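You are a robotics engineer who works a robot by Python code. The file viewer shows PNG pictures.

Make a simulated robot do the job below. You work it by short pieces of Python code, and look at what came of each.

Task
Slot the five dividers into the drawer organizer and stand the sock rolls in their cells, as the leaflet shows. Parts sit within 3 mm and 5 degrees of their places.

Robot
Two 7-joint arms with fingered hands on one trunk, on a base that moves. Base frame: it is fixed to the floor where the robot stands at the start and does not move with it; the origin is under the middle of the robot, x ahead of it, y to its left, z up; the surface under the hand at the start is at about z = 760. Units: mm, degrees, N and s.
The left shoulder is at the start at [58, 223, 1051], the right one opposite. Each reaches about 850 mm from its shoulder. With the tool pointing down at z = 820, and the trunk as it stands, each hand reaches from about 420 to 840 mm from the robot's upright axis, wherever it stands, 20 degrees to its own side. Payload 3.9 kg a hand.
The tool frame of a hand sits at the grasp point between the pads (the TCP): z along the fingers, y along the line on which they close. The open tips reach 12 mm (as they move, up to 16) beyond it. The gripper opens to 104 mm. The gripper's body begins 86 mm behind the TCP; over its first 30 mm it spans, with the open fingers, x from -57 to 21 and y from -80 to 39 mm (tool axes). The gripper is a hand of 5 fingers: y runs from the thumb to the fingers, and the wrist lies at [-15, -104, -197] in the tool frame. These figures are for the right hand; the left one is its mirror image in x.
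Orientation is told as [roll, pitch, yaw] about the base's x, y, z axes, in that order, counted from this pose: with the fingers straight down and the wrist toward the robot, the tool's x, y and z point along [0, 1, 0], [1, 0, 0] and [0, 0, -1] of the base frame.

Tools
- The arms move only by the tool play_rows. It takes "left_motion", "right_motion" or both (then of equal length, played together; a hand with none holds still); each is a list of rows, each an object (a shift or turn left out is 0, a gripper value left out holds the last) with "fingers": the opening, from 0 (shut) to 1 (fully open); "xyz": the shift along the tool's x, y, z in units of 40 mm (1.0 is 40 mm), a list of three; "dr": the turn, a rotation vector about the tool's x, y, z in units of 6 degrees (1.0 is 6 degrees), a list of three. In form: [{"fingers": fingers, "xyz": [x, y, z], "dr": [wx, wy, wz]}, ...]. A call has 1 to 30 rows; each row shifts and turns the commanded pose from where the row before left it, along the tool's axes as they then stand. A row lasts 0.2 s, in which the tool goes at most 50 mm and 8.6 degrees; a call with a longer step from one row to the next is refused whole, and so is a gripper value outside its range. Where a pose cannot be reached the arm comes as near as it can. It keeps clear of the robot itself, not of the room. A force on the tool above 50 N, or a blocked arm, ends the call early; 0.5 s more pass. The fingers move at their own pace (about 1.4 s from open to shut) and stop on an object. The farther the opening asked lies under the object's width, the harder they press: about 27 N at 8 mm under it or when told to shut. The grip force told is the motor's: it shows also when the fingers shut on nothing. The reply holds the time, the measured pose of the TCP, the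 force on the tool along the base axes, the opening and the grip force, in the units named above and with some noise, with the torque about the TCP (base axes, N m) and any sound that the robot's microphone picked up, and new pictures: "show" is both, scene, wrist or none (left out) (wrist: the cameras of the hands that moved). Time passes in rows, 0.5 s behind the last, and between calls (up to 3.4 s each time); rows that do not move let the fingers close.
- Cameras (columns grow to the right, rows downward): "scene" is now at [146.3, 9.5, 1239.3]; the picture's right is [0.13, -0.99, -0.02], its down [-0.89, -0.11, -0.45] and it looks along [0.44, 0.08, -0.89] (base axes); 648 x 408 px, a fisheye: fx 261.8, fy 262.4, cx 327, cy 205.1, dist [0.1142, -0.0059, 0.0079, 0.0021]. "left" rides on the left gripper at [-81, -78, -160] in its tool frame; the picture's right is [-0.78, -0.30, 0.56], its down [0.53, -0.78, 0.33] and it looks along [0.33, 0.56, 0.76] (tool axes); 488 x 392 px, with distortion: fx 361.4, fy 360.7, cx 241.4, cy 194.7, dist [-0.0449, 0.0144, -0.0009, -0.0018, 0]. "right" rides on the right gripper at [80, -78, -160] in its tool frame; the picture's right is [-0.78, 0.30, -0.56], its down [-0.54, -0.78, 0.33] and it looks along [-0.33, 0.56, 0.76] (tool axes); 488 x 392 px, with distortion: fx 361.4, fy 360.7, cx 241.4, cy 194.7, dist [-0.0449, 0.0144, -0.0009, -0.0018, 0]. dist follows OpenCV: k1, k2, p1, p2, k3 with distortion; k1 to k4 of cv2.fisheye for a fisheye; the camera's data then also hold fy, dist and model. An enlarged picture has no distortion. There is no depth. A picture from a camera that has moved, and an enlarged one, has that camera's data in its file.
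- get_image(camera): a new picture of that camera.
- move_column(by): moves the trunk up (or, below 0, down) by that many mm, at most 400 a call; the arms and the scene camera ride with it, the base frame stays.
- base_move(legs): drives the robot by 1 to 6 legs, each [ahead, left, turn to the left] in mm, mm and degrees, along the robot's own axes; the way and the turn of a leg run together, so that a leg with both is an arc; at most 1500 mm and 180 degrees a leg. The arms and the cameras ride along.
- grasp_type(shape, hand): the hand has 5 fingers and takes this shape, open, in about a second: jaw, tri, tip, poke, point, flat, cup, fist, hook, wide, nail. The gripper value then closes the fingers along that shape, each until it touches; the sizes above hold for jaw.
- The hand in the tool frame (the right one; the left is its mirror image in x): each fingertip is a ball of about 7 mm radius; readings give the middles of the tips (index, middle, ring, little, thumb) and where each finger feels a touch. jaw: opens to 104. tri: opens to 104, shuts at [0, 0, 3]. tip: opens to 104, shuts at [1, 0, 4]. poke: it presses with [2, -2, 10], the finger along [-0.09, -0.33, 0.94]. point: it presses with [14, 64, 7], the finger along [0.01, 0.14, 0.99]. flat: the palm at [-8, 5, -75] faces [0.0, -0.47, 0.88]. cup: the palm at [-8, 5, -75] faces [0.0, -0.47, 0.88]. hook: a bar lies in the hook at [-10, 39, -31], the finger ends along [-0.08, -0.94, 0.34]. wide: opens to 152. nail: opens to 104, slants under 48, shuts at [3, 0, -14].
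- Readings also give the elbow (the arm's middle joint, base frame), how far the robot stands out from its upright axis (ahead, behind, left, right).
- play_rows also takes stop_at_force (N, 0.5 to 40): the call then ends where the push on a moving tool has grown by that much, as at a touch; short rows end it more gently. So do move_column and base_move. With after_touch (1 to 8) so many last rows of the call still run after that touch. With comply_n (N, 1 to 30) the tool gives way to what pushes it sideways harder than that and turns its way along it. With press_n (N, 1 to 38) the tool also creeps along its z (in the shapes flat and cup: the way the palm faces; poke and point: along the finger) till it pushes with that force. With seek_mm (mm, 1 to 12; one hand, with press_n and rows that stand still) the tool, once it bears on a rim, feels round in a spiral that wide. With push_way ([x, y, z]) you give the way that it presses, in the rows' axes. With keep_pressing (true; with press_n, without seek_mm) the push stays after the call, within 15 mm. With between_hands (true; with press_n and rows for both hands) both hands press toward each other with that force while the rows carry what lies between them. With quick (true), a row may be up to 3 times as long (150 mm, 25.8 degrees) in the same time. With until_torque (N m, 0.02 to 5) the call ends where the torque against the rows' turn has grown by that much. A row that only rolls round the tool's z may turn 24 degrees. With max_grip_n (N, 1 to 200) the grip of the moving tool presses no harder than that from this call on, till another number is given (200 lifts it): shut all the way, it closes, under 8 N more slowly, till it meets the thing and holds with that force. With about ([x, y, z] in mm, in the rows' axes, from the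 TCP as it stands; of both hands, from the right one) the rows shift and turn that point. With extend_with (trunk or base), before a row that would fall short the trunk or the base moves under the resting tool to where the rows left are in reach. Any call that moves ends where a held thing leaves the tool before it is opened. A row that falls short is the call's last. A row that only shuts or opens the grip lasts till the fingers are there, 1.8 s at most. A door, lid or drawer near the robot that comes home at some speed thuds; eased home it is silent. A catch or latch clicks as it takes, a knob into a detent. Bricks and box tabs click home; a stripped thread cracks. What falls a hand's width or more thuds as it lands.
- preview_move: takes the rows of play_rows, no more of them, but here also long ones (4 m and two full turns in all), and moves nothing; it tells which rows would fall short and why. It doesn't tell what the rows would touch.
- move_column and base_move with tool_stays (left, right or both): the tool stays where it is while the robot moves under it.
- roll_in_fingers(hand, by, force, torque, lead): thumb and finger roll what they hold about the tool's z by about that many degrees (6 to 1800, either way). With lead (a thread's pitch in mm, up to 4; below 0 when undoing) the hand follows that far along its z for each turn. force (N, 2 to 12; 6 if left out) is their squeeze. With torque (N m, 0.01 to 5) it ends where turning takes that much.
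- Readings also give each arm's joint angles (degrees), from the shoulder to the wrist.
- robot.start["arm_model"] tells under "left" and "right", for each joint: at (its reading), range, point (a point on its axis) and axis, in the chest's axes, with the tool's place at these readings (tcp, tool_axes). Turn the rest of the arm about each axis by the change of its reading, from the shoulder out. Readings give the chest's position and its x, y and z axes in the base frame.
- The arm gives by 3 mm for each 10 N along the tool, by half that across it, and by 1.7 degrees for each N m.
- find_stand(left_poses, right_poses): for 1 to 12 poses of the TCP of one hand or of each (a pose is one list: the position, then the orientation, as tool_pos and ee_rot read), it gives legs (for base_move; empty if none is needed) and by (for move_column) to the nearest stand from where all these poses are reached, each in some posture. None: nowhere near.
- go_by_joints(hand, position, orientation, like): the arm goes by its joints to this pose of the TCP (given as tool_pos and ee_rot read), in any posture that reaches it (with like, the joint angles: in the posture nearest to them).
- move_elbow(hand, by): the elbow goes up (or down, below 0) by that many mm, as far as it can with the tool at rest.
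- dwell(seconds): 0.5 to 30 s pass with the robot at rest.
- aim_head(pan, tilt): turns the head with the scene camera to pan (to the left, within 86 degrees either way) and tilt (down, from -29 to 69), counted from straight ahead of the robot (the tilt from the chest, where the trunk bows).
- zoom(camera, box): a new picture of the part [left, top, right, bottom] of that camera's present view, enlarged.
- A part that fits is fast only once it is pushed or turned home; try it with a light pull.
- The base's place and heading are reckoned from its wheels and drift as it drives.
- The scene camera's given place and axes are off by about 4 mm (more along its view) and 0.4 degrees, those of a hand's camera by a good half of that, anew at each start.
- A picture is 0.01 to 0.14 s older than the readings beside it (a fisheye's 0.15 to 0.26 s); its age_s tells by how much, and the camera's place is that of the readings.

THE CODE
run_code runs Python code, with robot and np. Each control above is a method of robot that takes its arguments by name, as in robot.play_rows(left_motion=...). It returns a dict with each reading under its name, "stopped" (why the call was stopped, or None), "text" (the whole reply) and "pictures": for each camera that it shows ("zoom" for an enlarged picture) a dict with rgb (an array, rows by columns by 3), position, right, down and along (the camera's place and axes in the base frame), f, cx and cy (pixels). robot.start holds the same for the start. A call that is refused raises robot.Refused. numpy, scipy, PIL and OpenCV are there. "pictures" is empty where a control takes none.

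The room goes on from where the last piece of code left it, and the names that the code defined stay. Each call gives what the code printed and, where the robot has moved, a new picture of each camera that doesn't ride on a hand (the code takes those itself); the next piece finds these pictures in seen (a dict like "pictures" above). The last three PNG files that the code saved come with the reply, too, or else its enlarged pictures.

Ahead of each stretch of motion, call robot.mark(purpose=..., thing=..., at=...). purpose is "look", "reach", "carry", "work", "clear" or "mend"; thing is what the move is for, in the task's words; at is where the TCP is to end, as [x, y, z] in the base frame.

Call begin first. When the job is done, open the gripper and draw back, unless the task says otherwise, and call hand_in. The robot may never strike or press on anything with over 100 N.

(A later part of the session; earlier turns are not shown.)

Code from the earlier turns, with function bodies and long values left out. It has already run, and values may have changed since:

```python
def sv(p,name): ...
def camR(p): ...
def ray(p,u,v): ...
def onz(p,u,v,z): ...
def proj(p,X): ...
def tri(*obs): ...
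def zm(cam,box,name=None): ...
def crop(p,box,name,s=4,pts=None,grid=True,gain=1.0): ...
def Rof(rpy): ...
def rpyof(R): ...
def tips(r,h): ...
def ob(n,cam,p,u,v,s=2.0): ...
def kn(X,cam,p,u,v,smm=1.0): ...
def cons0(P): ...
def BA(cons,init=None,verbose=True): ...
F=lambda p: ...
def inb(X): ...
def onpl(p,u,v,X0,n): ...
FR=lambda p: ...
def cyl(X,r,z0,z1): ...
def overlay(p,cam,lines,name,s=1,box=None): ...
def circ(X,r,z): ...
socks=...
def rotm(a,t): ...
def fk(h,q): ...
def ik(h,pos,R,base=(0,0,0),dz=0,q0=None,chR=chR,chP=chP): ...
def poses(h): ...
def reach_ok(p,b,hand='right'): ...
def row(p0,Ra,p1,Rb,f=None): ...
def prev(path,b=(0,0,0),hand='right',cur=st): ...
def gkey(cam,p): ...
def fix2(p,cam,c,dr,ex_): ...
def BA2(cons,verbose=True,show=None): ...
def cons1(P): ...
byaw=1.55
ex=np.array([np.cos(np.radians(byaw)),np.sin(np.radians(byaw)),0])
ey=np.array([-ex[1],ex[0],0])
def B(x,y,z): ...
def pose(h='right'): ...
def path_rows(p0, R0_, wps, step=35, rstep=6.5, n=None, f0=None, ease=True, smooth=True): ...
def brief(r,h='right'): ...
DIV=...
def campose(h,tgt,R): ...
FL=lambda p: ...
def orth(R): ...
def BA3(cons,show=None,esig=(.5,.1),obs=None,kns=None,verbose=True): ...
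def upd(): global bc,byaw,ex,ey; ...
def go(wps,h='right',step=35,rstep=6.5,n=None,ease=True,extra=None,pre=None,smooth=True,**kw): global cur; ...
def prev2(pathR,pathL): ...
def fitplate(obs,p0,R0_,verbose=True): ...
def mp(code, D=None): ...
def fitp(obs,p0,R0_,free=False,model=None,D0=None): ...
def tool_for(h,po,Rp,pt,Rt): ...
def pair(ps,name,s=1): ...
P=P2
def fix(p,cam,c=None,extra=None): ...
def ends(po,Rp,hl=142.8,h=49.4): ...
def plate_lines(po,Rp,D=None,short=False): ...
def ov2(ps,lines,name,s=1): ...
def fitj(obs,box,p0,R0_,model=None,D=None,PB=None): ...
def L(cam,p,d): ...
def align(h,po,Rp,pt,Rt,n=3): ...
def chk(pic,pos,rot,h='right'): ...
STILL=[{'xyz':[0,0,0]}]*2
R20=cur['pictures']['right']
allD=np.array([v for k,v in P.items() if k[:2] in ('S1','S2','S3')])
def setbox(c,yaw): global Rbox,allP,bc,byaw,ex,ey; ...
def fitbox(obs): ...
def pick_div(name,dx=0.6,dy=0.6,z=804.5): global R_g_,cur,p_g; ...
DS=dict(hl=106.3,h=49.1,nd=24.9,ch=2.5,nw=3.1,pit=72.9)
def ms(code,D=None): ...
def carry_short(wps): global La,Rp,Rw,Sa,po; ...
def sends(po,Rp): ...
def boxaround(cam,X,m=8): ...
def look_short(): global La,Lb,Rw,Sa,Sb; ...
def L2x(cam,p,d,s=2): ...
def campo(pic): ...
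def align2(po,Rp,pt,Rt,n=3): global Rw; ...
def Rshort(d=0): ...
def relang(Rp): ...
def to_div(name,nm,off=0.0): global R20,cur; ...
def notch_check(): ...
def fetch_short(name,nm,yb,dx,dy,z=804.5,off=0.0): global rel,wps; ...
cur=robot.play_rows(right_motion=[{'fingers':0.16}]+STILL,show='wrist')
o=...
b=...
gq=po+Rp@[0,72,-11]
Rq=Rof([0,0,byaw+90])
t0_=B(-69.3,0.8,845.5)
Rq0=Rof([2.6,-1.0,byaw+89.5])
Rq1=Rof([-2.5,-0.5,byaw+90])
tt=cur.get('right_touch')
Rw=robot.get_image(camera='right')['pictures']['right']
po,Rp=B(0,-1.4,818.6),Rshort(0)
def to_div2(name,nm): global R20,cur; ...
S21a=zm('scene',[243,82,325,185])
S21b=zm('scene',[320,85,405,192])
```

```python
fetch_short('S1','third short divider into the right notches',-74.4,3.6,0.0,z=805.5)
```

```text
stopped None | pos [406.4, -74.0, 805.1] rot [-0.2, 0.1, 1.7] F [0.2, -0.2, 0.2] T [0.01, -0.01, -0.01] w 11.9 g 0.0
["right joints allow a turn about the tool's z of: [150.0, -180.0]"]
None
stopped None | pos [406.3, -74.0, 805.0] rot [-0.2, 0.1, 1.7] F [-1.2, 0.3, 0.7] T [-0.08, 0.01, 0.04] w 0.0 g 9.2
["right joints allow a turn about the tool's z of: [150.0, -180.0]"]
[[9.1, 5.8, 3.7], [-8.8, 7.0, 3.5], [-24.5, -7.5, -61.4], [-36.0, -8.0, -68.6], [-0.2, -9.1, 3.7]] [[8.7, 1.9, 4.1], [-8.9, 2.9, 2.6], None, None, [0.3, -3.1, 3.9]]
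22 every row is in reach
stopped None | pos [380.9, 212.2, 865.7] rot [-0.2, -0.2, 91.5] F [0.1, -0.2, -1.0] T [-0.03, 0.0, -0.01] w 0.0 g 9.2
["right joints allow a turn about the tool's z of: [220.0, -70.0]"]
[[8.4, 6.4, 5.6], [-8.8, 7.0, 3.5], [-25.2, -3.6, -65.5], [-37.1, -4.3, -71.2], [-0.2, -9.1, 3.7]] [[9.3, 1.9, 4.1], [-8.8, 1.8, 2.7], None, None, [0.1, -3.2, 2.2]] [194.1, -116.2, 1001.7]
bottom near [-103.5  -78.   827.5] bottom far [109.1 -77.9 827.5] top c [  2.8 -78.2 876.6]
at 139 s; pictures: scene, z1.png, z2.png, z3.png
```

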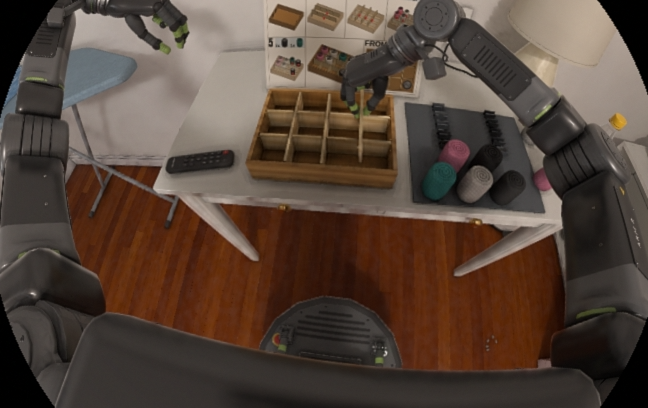

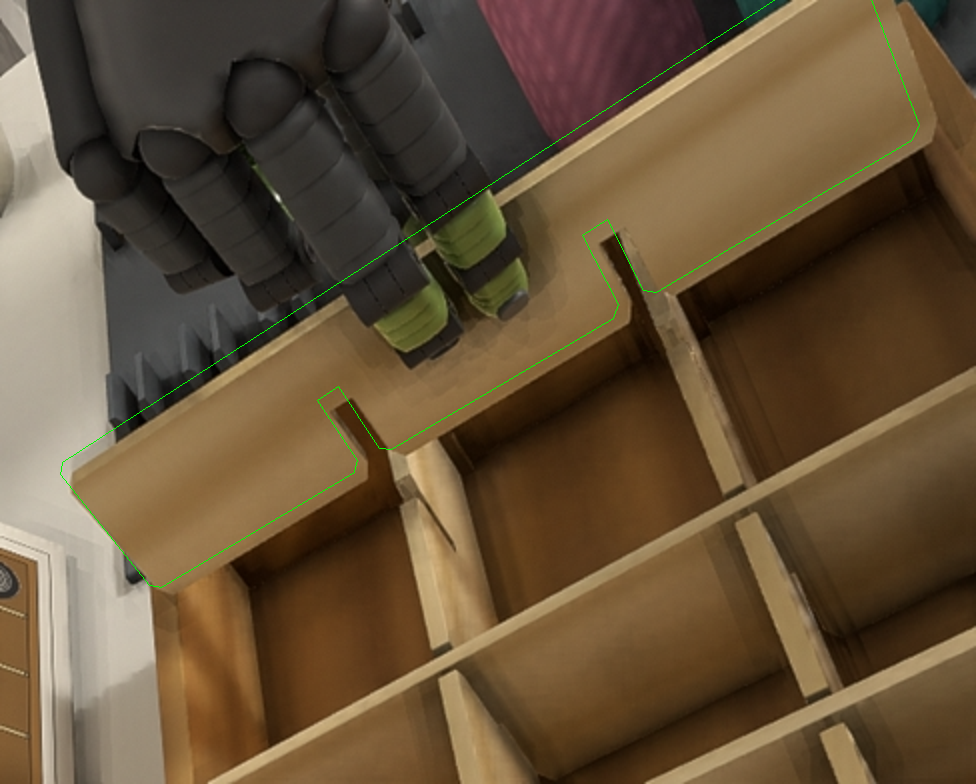

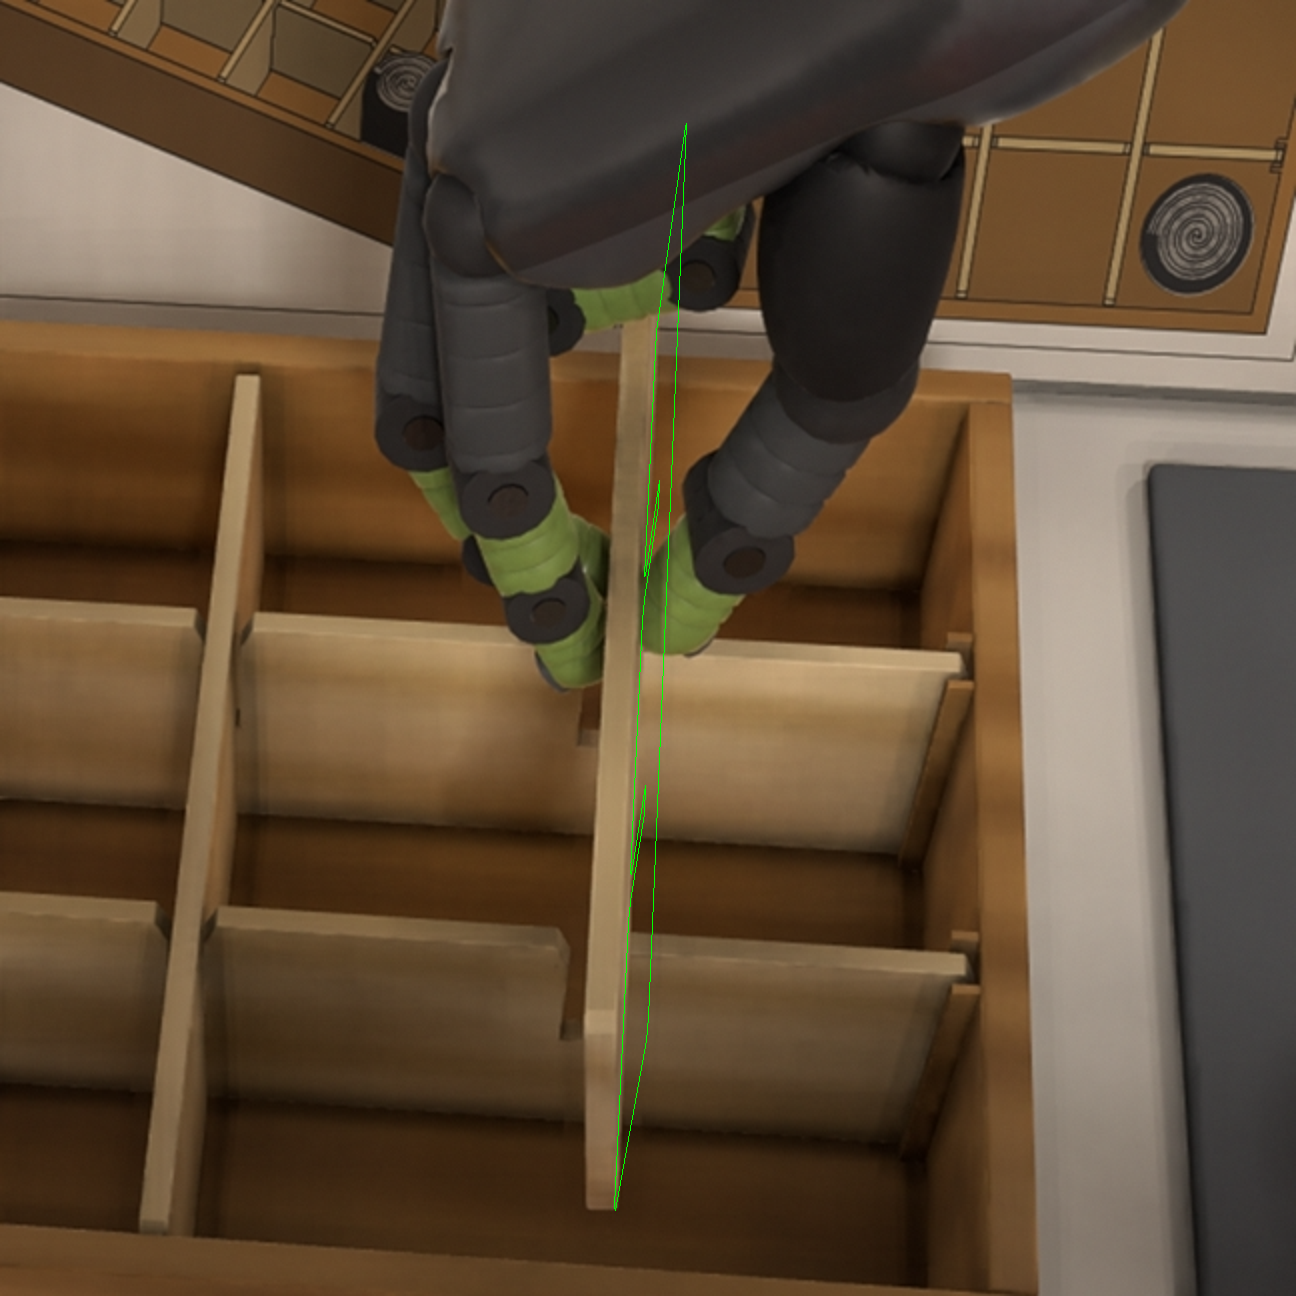

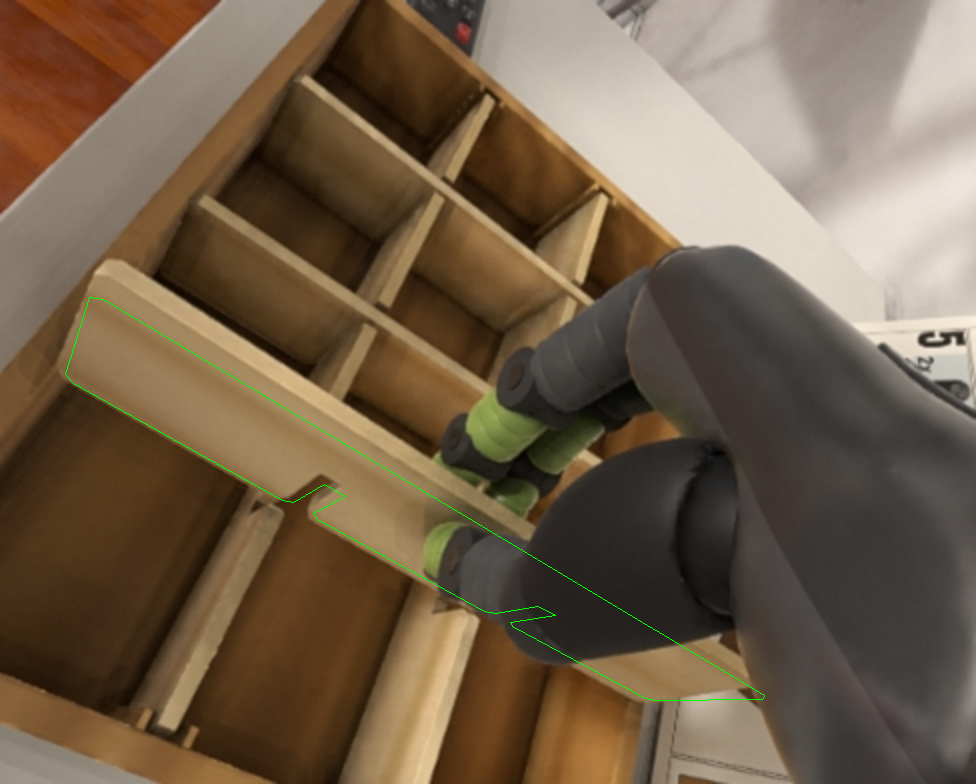

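```python
import re,ast
def lag(h='right'):
    tx=robot.preview_move(**{h+'_motion':[{'xyz':[0,0,0]}]})['text']
    T=np.array(ast.literal_eval(re.search(h+r' fingertips at the last pose[^\[]*(\[\[.*?\]\])',tx).group(1)))
    e=(tips(cur,h)-T);print('measured - commanded',e.mean(0).round(1),e.std(0).round(1));return e.mean(0)
e0=lag();chk(Rw,cur['right_tool_pos'],cur['right_ee_rot'])
o=L2x('scene',Sa,dict(nTl=(615,1011),fTl=(585,1010),nUl=(615,1035),nVl=(615,1210),fVl=(586,1209)))\
 +L2x('left',La,dict(fVl=(937,124),fBl=(929,144),ft1l=(675,295),ft1r=(628,323),fb1l=(621,231),fb1r=(598,244),ft2l=(403,456),ft2r=(364,479),fb2l=(351,398),fb2r=(332,409),fBr=(170,594),fUr=(69,491)))\
 +L2x('right',Rw,dict(fTl=(117,259),nTl=(106,274),nBl=(70,380),nb1l=(325,475),nVr=(642,700)))
b=L2x('scene',Sa,dict(nn3l=(558,928),nf2l=(196,608),nf2r=(255,612),nn2l=(156,902),nn2r=(219,907),boxFR=(1011,374),boxFRi=(969,403),gRf1=(948,633),gRf0=(948,681),gRn1=(952,932),gRn0=(952,985)))+L2x('left',La,dict(boxNR=(903,2)))+L2x('right',Rw,dict(gRn0=(152,711),gRn1=(198,728),gLn0=(487,89),gLf0=(598,188)))
for k,uv in dict(nf3l=(437,679),nn3l=(735,521)).items(): pass
po,Rp=fitj(o,b,po,Rp,model=ms,D=DS);sends(po,Rp);relang(Rp)
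```

```text
measured - commanded [ 1.4  1.1 -0.5] [0.5 0.4 0.5]
[  81.9  -79.8 -159.3] [-0.334  0.556  0.761] [-0.777  0.295 -0.556]
origin [382.  211.  876.9] rpy [ 0.62  5.23 91.4 ] rms mm 0.52 [('left', 'ft1l', -1.1), ('right', 'nBl', -1.6), ('right', 'nVr', 2.4), ('right', 'gLn0', -1.3)]
{'left': [0.32, -0.13, 0.12, -0.05, 0.03, 0.11], 'right': [0.36, 0.92, -0.16, -0.02, -0.08, -0.06], 'scene': [-0.12, -0.01, -0.25, 0.0, -0.04, -0.01]}
bottom near [-105.   -77.8  829.2] bottom far [107.5 -78.4 826.9] top c [  1.8 -73.6 876.9]
rel [ 0.62  5.23 -0.12]
at 139 s; pictures: scene
```

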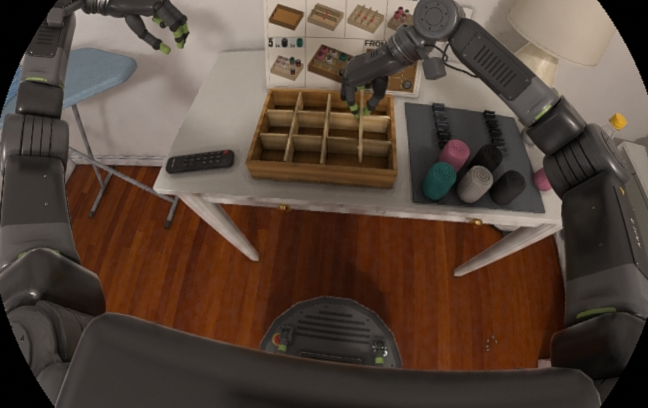

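```python
po,Rp=align2(po,Rp,B(0.0,-74.3,819+49.5+3),Rshort(0.0)@rotm([0,1,0],np.radians(0.7)),n=4);lag();chk(Rw,cur['right_tool_pos'],cur['right_ee_rot'])
look_short()
```

```text
cmd [379.2 212.4 860.4] [-0.83 -4.72 91.68]
stopped None | pos [377.9, 211.0, 859.2] rot [-0.7, -4.4, 91.5] F [0.6, 0.2, 0.1] T [-0.01, 0.0, -0.02] w 0.0 g 9.4
["right joints allow a turn about the tool's z of: [220.0, -80.0]"]
[[8.4, 6.4, 5.6], [-8.8, 7.0, 3.5], [-25.2, -3.6, -65.5], [-37.1, -4.3, -71.2], [-0.2, -9.1, 3.7]] [[9.1, 1.3, 3.6], [-8.0, 1.9, 2.9], None, None, [-0.5, -4.7, 3.2]]
measured - commanded [ 0.2 -0.3 -1.4] [0.3 0.3 0.6]
[  80.   -79.8 -160.5] [-0.337  0.556  0.76 ] [-0.775  0.295 -0.559]
bottom near [-105.1  -76.3  822.6] bottom far [107.5 -77.1 822.8] top c [  1.1 -75.8 871.8]
at 140 s; pictures: scene, z1.png, z2.png, z3.png
```

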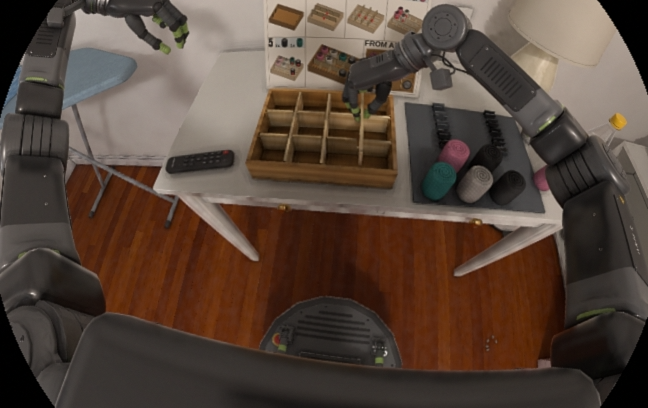

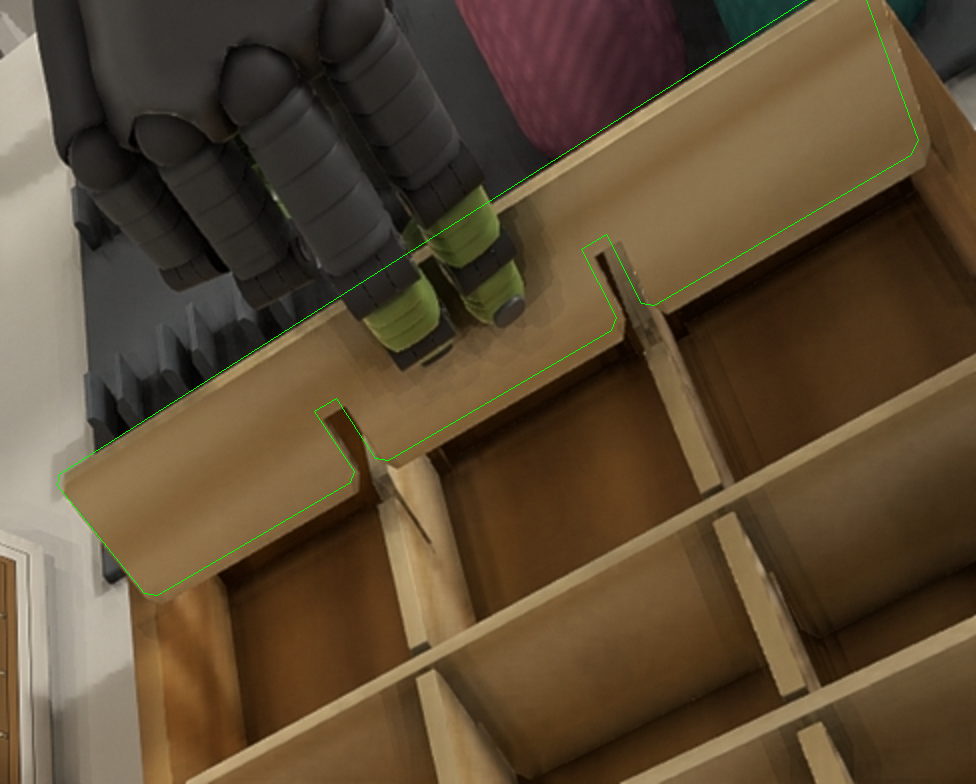

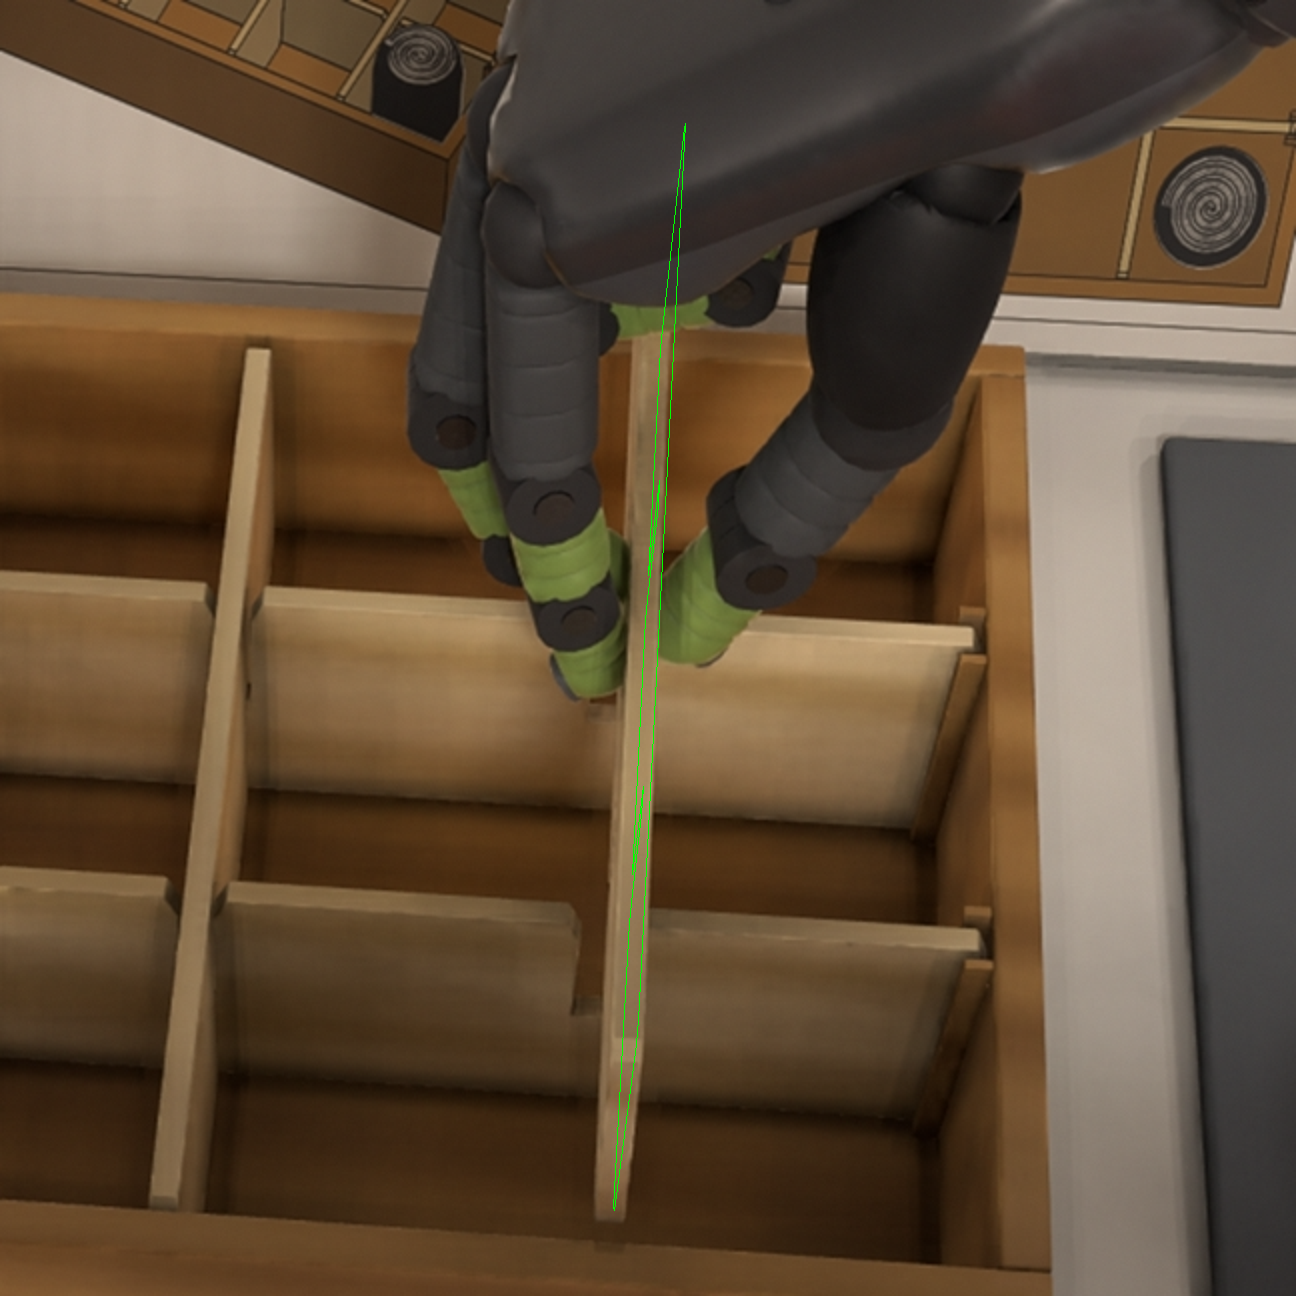

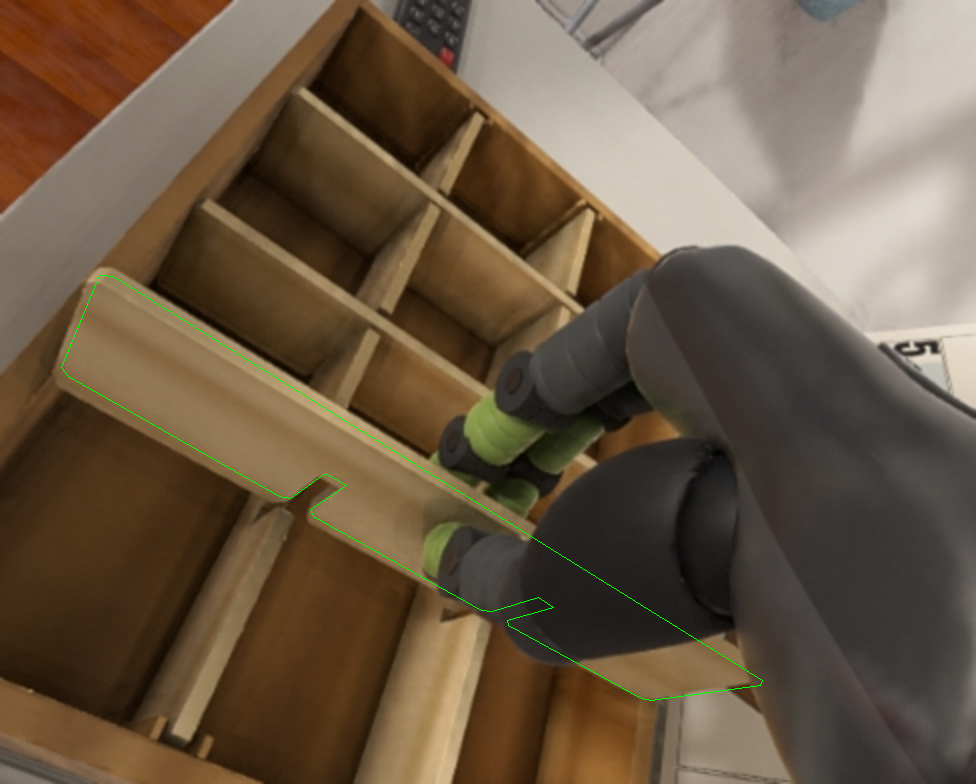

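```python
o=L2x('scene',Sa,dict(nTl=(643,1039),fTl=(614,1037),nUl=(643,1062),nVl=(625,1222),fVl=(595,1220)))\
 +L2x('left',La,dict(fVl=(930,150),fBl=(922,170),ft1l=(667,316),ft1r=(620,341),fb1l=(617,244),fb1r=(594,257),ft2l=(392,468),ft2r=(352,491),fb2l=(342,408),fb2r=(323,418),fBr=(158,601),fUr=(63,493)))\
 +L2x('right',Rw,dict(fTl=(112,267),nTl=(101,281),nBl=(61,387),nb1l=(324,478),nVr=(648,699)))
b=L2x('scene',Sa,dict(nn3l=(571,902),nf2l=(207,582),nf2r=(266,587),nn2l=(167,876),nn2r=(230,882),boxFR=(1024,347),boxFRi=(982,376),gRf1=(961,606),gRf0=(960,654),gRn1=(964,906),gRn0=(965,959),boxNRi=(1003,1267)))+L2x('left',La,dict(nf2l=(416,678),nn2l=(713,520),nn1l=(797,731)))+L2x('right',Rw,dict(gRn0=(167,718),gRn1=(213,738),gLn0=(476,107),gLf0=(587,203)))
po,Rp=fitj(o,b,po,Rp,model=ms,D=DS);sends(po,Rp);relang(Rp)
```

```text
origin [379.8 208.8 871.2] rpy [-1.14  2.   91.98] rms mm 0.45 [('left', 'ft2r', 1.1), ('right', 'nVr', 2.5)]
{'left': [0.62, -0.15, 0.1, -0.05, -0.07, 0.07], 'right': [-0.4, 0.64, -0.56, -0.05, 0.04, 0.05], 'scene': [-0.12, 0.07, -0.1, 0.02, -0.02, -0.05]}
bottom near [-105.7  -78.4  820. ] bottom far [106.9 -76.6 824.2] top c [-4.000e-01 -7.580e+01  8.712e+02]
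rel [-1.14  2.    0.46]
at 140 s; pictures: none, as the robot has not moved
```

```python
t,Rr=tool_for('right',po,Rp,B(-0.05,-74.3,871.0),Rshort(0.1)@rotm([0,1,0],np.radians(0.4)));print(t.round(1),rpyof(Rr).round(2))
p,R=pose()
rows=[row(p,R,t,Rr),{'xyz':[0,0,0]}]+[row(t+[0,0,-5*i],Rr,t+[0,0,-5*(i+1)],Rr) for i in range(11)]+STILL
cur=robot.play_rows(right_motion=rows,stop_at_force=7,show='wrist');brief(cur);print(cur['right_fingertips'],cur.get('right_touch'))
Rw=cur['pictures']['right'];po,Rp=B(0,-74.4,max(818.6,pose()[0][2]+11.5)),Rshort(0);look_short()
```

```text
[378.  212.9 859.1] [ 0.46 -5.99 91.01]
stopped stopped in row 9 (right hand): the force on the tool changed by as much as was asked; the commanded pose now lies on the row's line, as far along as the tool got | pos [379.1, 214.5, 837.6] rot [0.2, -6.1, 91.2] F [1.6, 0.6, 0.2] T [0.05, 0.0, -0.02] w 0.0 g 8.9
["right joints allow a turn about the tool's z of: [220.0, -80.0]", "stopped in row 9 (right hand): the force on the tool changed by as much as was asked; the commanded pose now lies on the row's line, as far along as the tool got"]
[[9.9, 6.0, 5.1], [-8.8, 7.0, 3.5], [-25.2, -3.6, -65.5], [-37.1, -4.3, -71.2], [-0.2, -9.1, 3.7]] [[8.7, 1.2, 3.2], [-9.1, 2.2, 3.2], None, None, [0.2, -3.7, 2.6]]
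bottom near [-106.3  -74.4  800. ] bottom far [106.3 -74.4 800. ] top c [  0.  -74.4 849.1]
at 143 s; pictures: scene, z1.png, z2.png, z3.png
```

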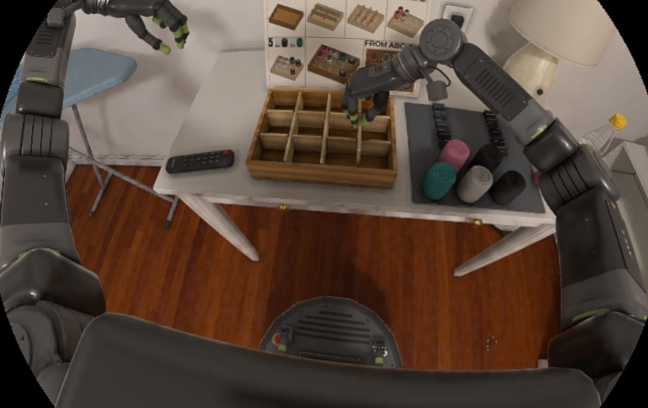

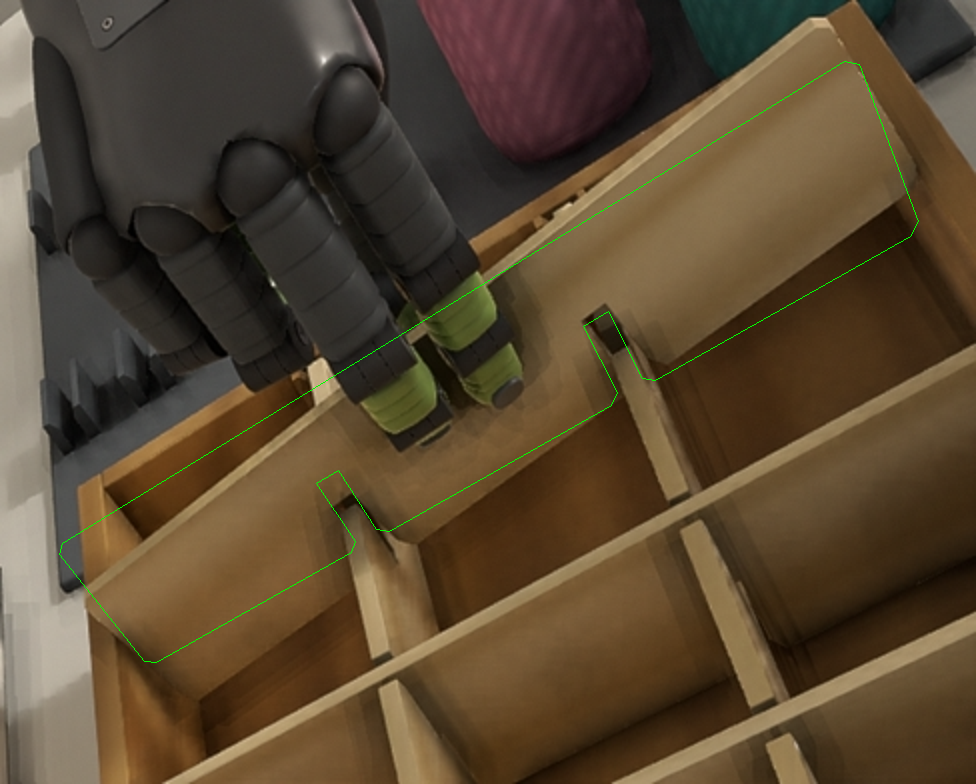

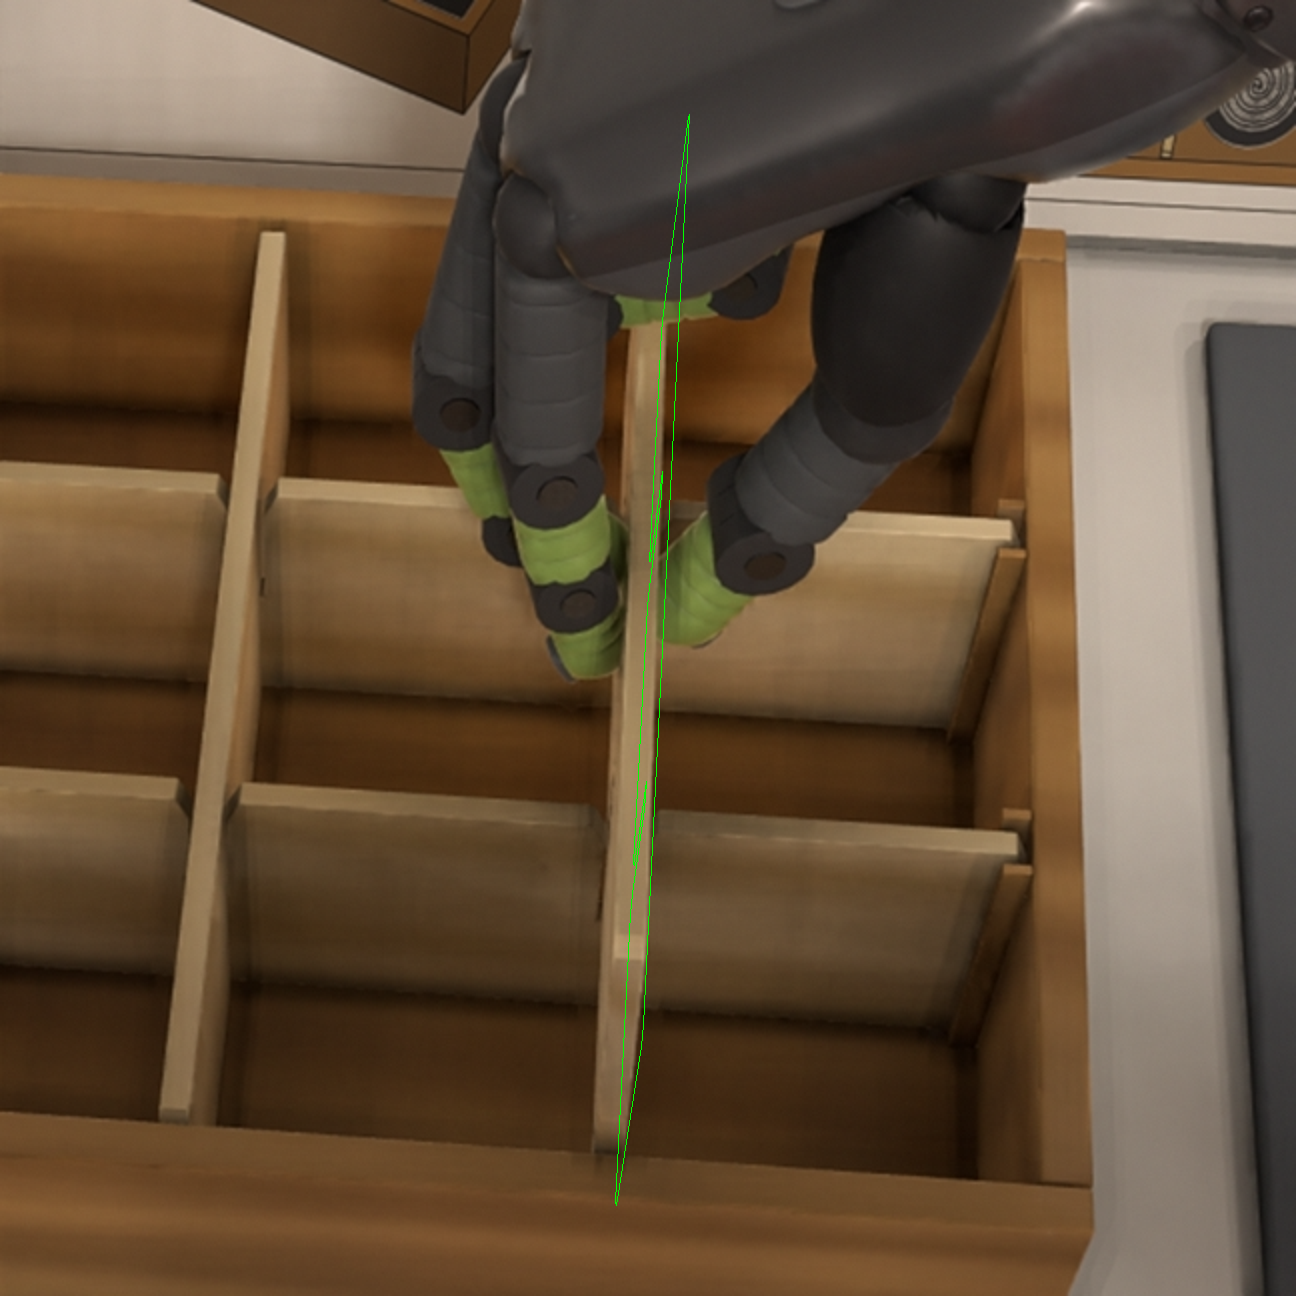

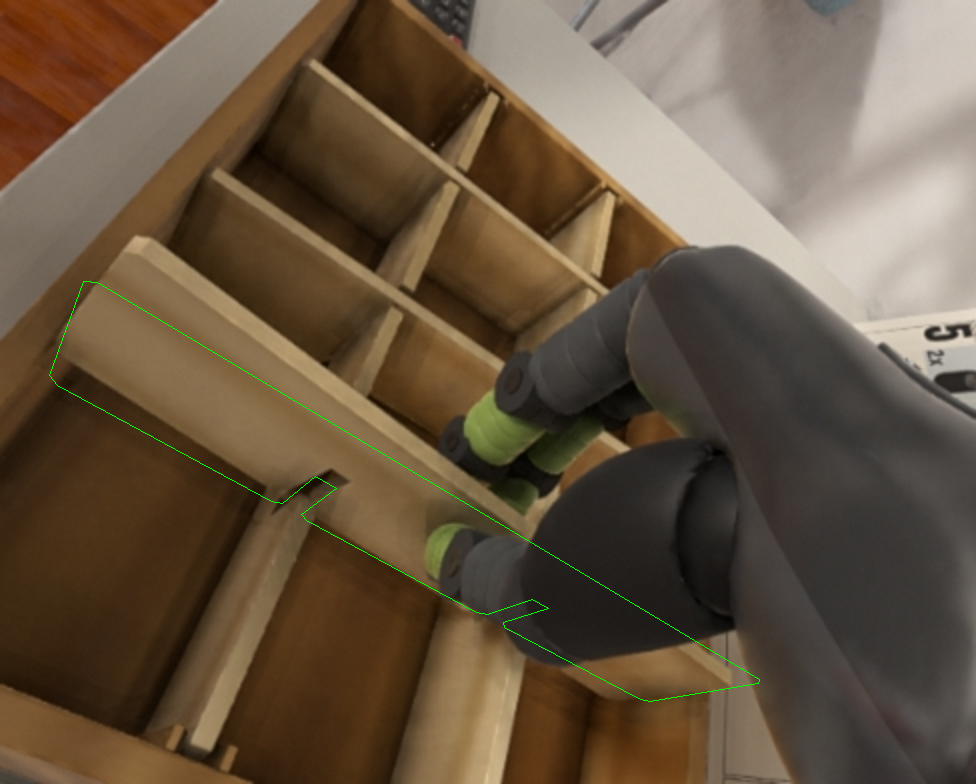

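```python
o=L2x('scene',Sa,dict(nTl=(644,936),fTl=(614,935),nUl=(644,961)))\
 +L2x('left',La,dict(nTl=(810,17),fTl=(813,27),fUl=(829,27),fb1l=(606,303),fb1r=(583,317),fb2l=(351,494),fb2r=(332,505),ft2l=(414,544),fBr=(199,698),fUr=(86,607)))\
 +L2x('right',Rw,dict(fTl=(149,237),nTl=(139,252),nb1l=(329,469),nb1r=(348,481)))
b=L2x('scene',Sa,dict(nf2l=(220,474),nf2r=(280,478),nn2l=(178,778),nn2r=(243,784),boxFR=(1064,231),boxFRi=(1020,261),gRf1=(999,499),gRf0=(998,548),gRn1=(1003,810),gRn0=(1004,866),boxNRi=(1043,1183)))+L2x('left',La,dict(nf2l=(378,687),nn2l=(680,528),nn1l=(767,743),boxFR=(77,487),boxFRi=(104,486),boxNR=(854,0)))+L2x('right',Rw,dict(gRn0=(183,727),gRn1=(237,748),gLn0=(491,87),gLf0=(605,186)))
po,Rp=fitj(o,b,po,Rp,model=ms,D=DS);sends(po,Rp);relang(Rp)
gq=po+Rp@[0,72,-11];print(inb(gq),inb(pose()[0]));Rq=Rof([0,0,byaw+90])
print(prev2([(gq,Rq),(gq+[0,0,-44],Rq)],[None,None]).split('\n')[0])
```

```text
origin [384.2 211.7 849.7] rpy [ 8.02  0.92 91.79] rms mm 0.35 [('right', 'gLn0', -1.4)]
{'left': [0.93, -0.39, 0.04, 0.0, -0.06, 0.04], 'right': [0.16, 0.93, -0.43, -0.05, 0.03, -0.03], 'scene': [0.02, 0.01, -0.13, 0.01, -0.04, -0.03]}
bottom near [-108.1  -74.1  815.9] bottom far [102.4 -73.6 786.2] top c [  4.  -73.  849.7]
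rel [8.02 0.92 0.27]
[-68.8 -73.4 848.9] [ -1.  -70.1 837.6]
every row is in reach
at 143 s; pictures: scene
```

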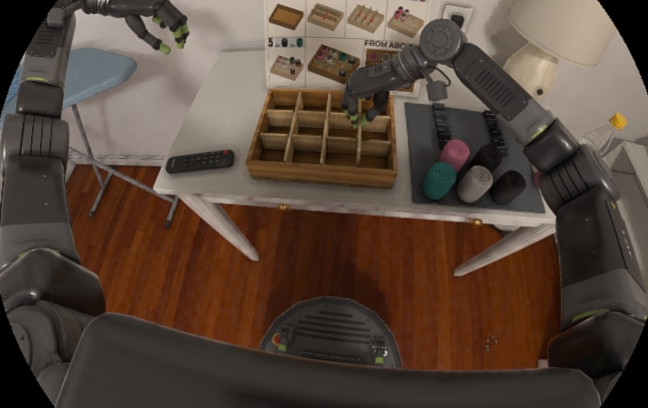

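```python
gq=po+Rp@[0,79,-11];t0_=gq+ey*1.8;Rq0=Rof([4,-1.5,byaw+90]);Rq1=Rof([-3,-1.0,byaw+90])
robot.mark(purpose='mend',thing='third short divider, cocked in its notches',at=[float(t0_[0]),float(t0_[1]),807])
p,R=pose()
go([(t0_,Rq0,0.16)],step=20,pre=[{'fingers':0.16}],extra=[{'xyz':[0,0,0]},{'fingers':0.0}],max_grip_n=11);tt=cur.get('right_touch');print(cur['right_fingertips'],tt)
if tt and tt[4] and (tt[0] or tt[1]):
    p,R=pose()
    go([(p-ex*1.0+[0,0,-4],Rof([1,-1.3,byaw+90])),(p-ex*2.4-ey*0.5+[0,0,-17],Rq1),(p-ex*2.6-ey*0.8+[0,0,-46],Rq1)],step=3.5,rstep=1.5,ease=False,smooth=False,stop_at_force=10,extra=STILL,show='wrist');print(cur['right_fingertips'],cur.get('right_touch'))
Rw=robot.get_image(camera='right')['pictures']['right'];cur['pictures']['right']=Rw;po,Rp=B(0,-74.4,818.6),Rshort(0);look_short()
```

```text
stopped None | pos [305.1, 209.2, 848.2] rot [4.0, -1.5, 91.4] F [-0.3, -0.6, 0.6] T [0.02, -0.03, -0.01] w 2.5 g 10.9
["right joints allow a turn about the tool's z of: [220.0, -140.0]"]
[[9.3, 7.3, 2.7], [-8.3, 7.5, 3.7], [-24.6, -7.5, -56.5], [-37.6, -7.6, -64.2], [-0.2, -9.1, 3.7]] [[9.3, 2.5, 2.6], [-7.7, 2.3, 4.1], None, None, [-0.5, -3.2, 2.7]]
stopped stopped in row 5 (right hand): the force on the tool changed by as much as was asked; the commanded pose now lies on the row's line, as far along as the tool got | pos [304.3, 209.3, 846.1] rot [-0.3, -1.2, 91.4] F [1.6, 0.4, 0.5] T [-0.01, -0.04, 0.03] w 0.7 g 10.9
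["right joints allow a turn about the tool's z of: [180.0, -150.0]", "stopped in row 5 (right hand): the force on the tool changed by as much as was asked; the commanded pose now lies on the row's line, as far along as the tool got"]
[[9.3, 7.3, 2.7], [-8.3, 7.5, 3.7], [-24.7, -4.7, -65.5], [-37.5, -5.9, -70.3], [-0.4, -7.8, 2.9]] [[9.0, 1.4, 3.1], [-8.1, 1.6, 4.4], None, None, [-0.8, -3.3, 2.1]]
bottom near [-106.3  -74.4  769.5] bottom far [106.3 -74.4 769.5] top c [  0.  -74.4 818.6]
at 148 s; pictures: scene, z1.png, z2.png, z3.png
```

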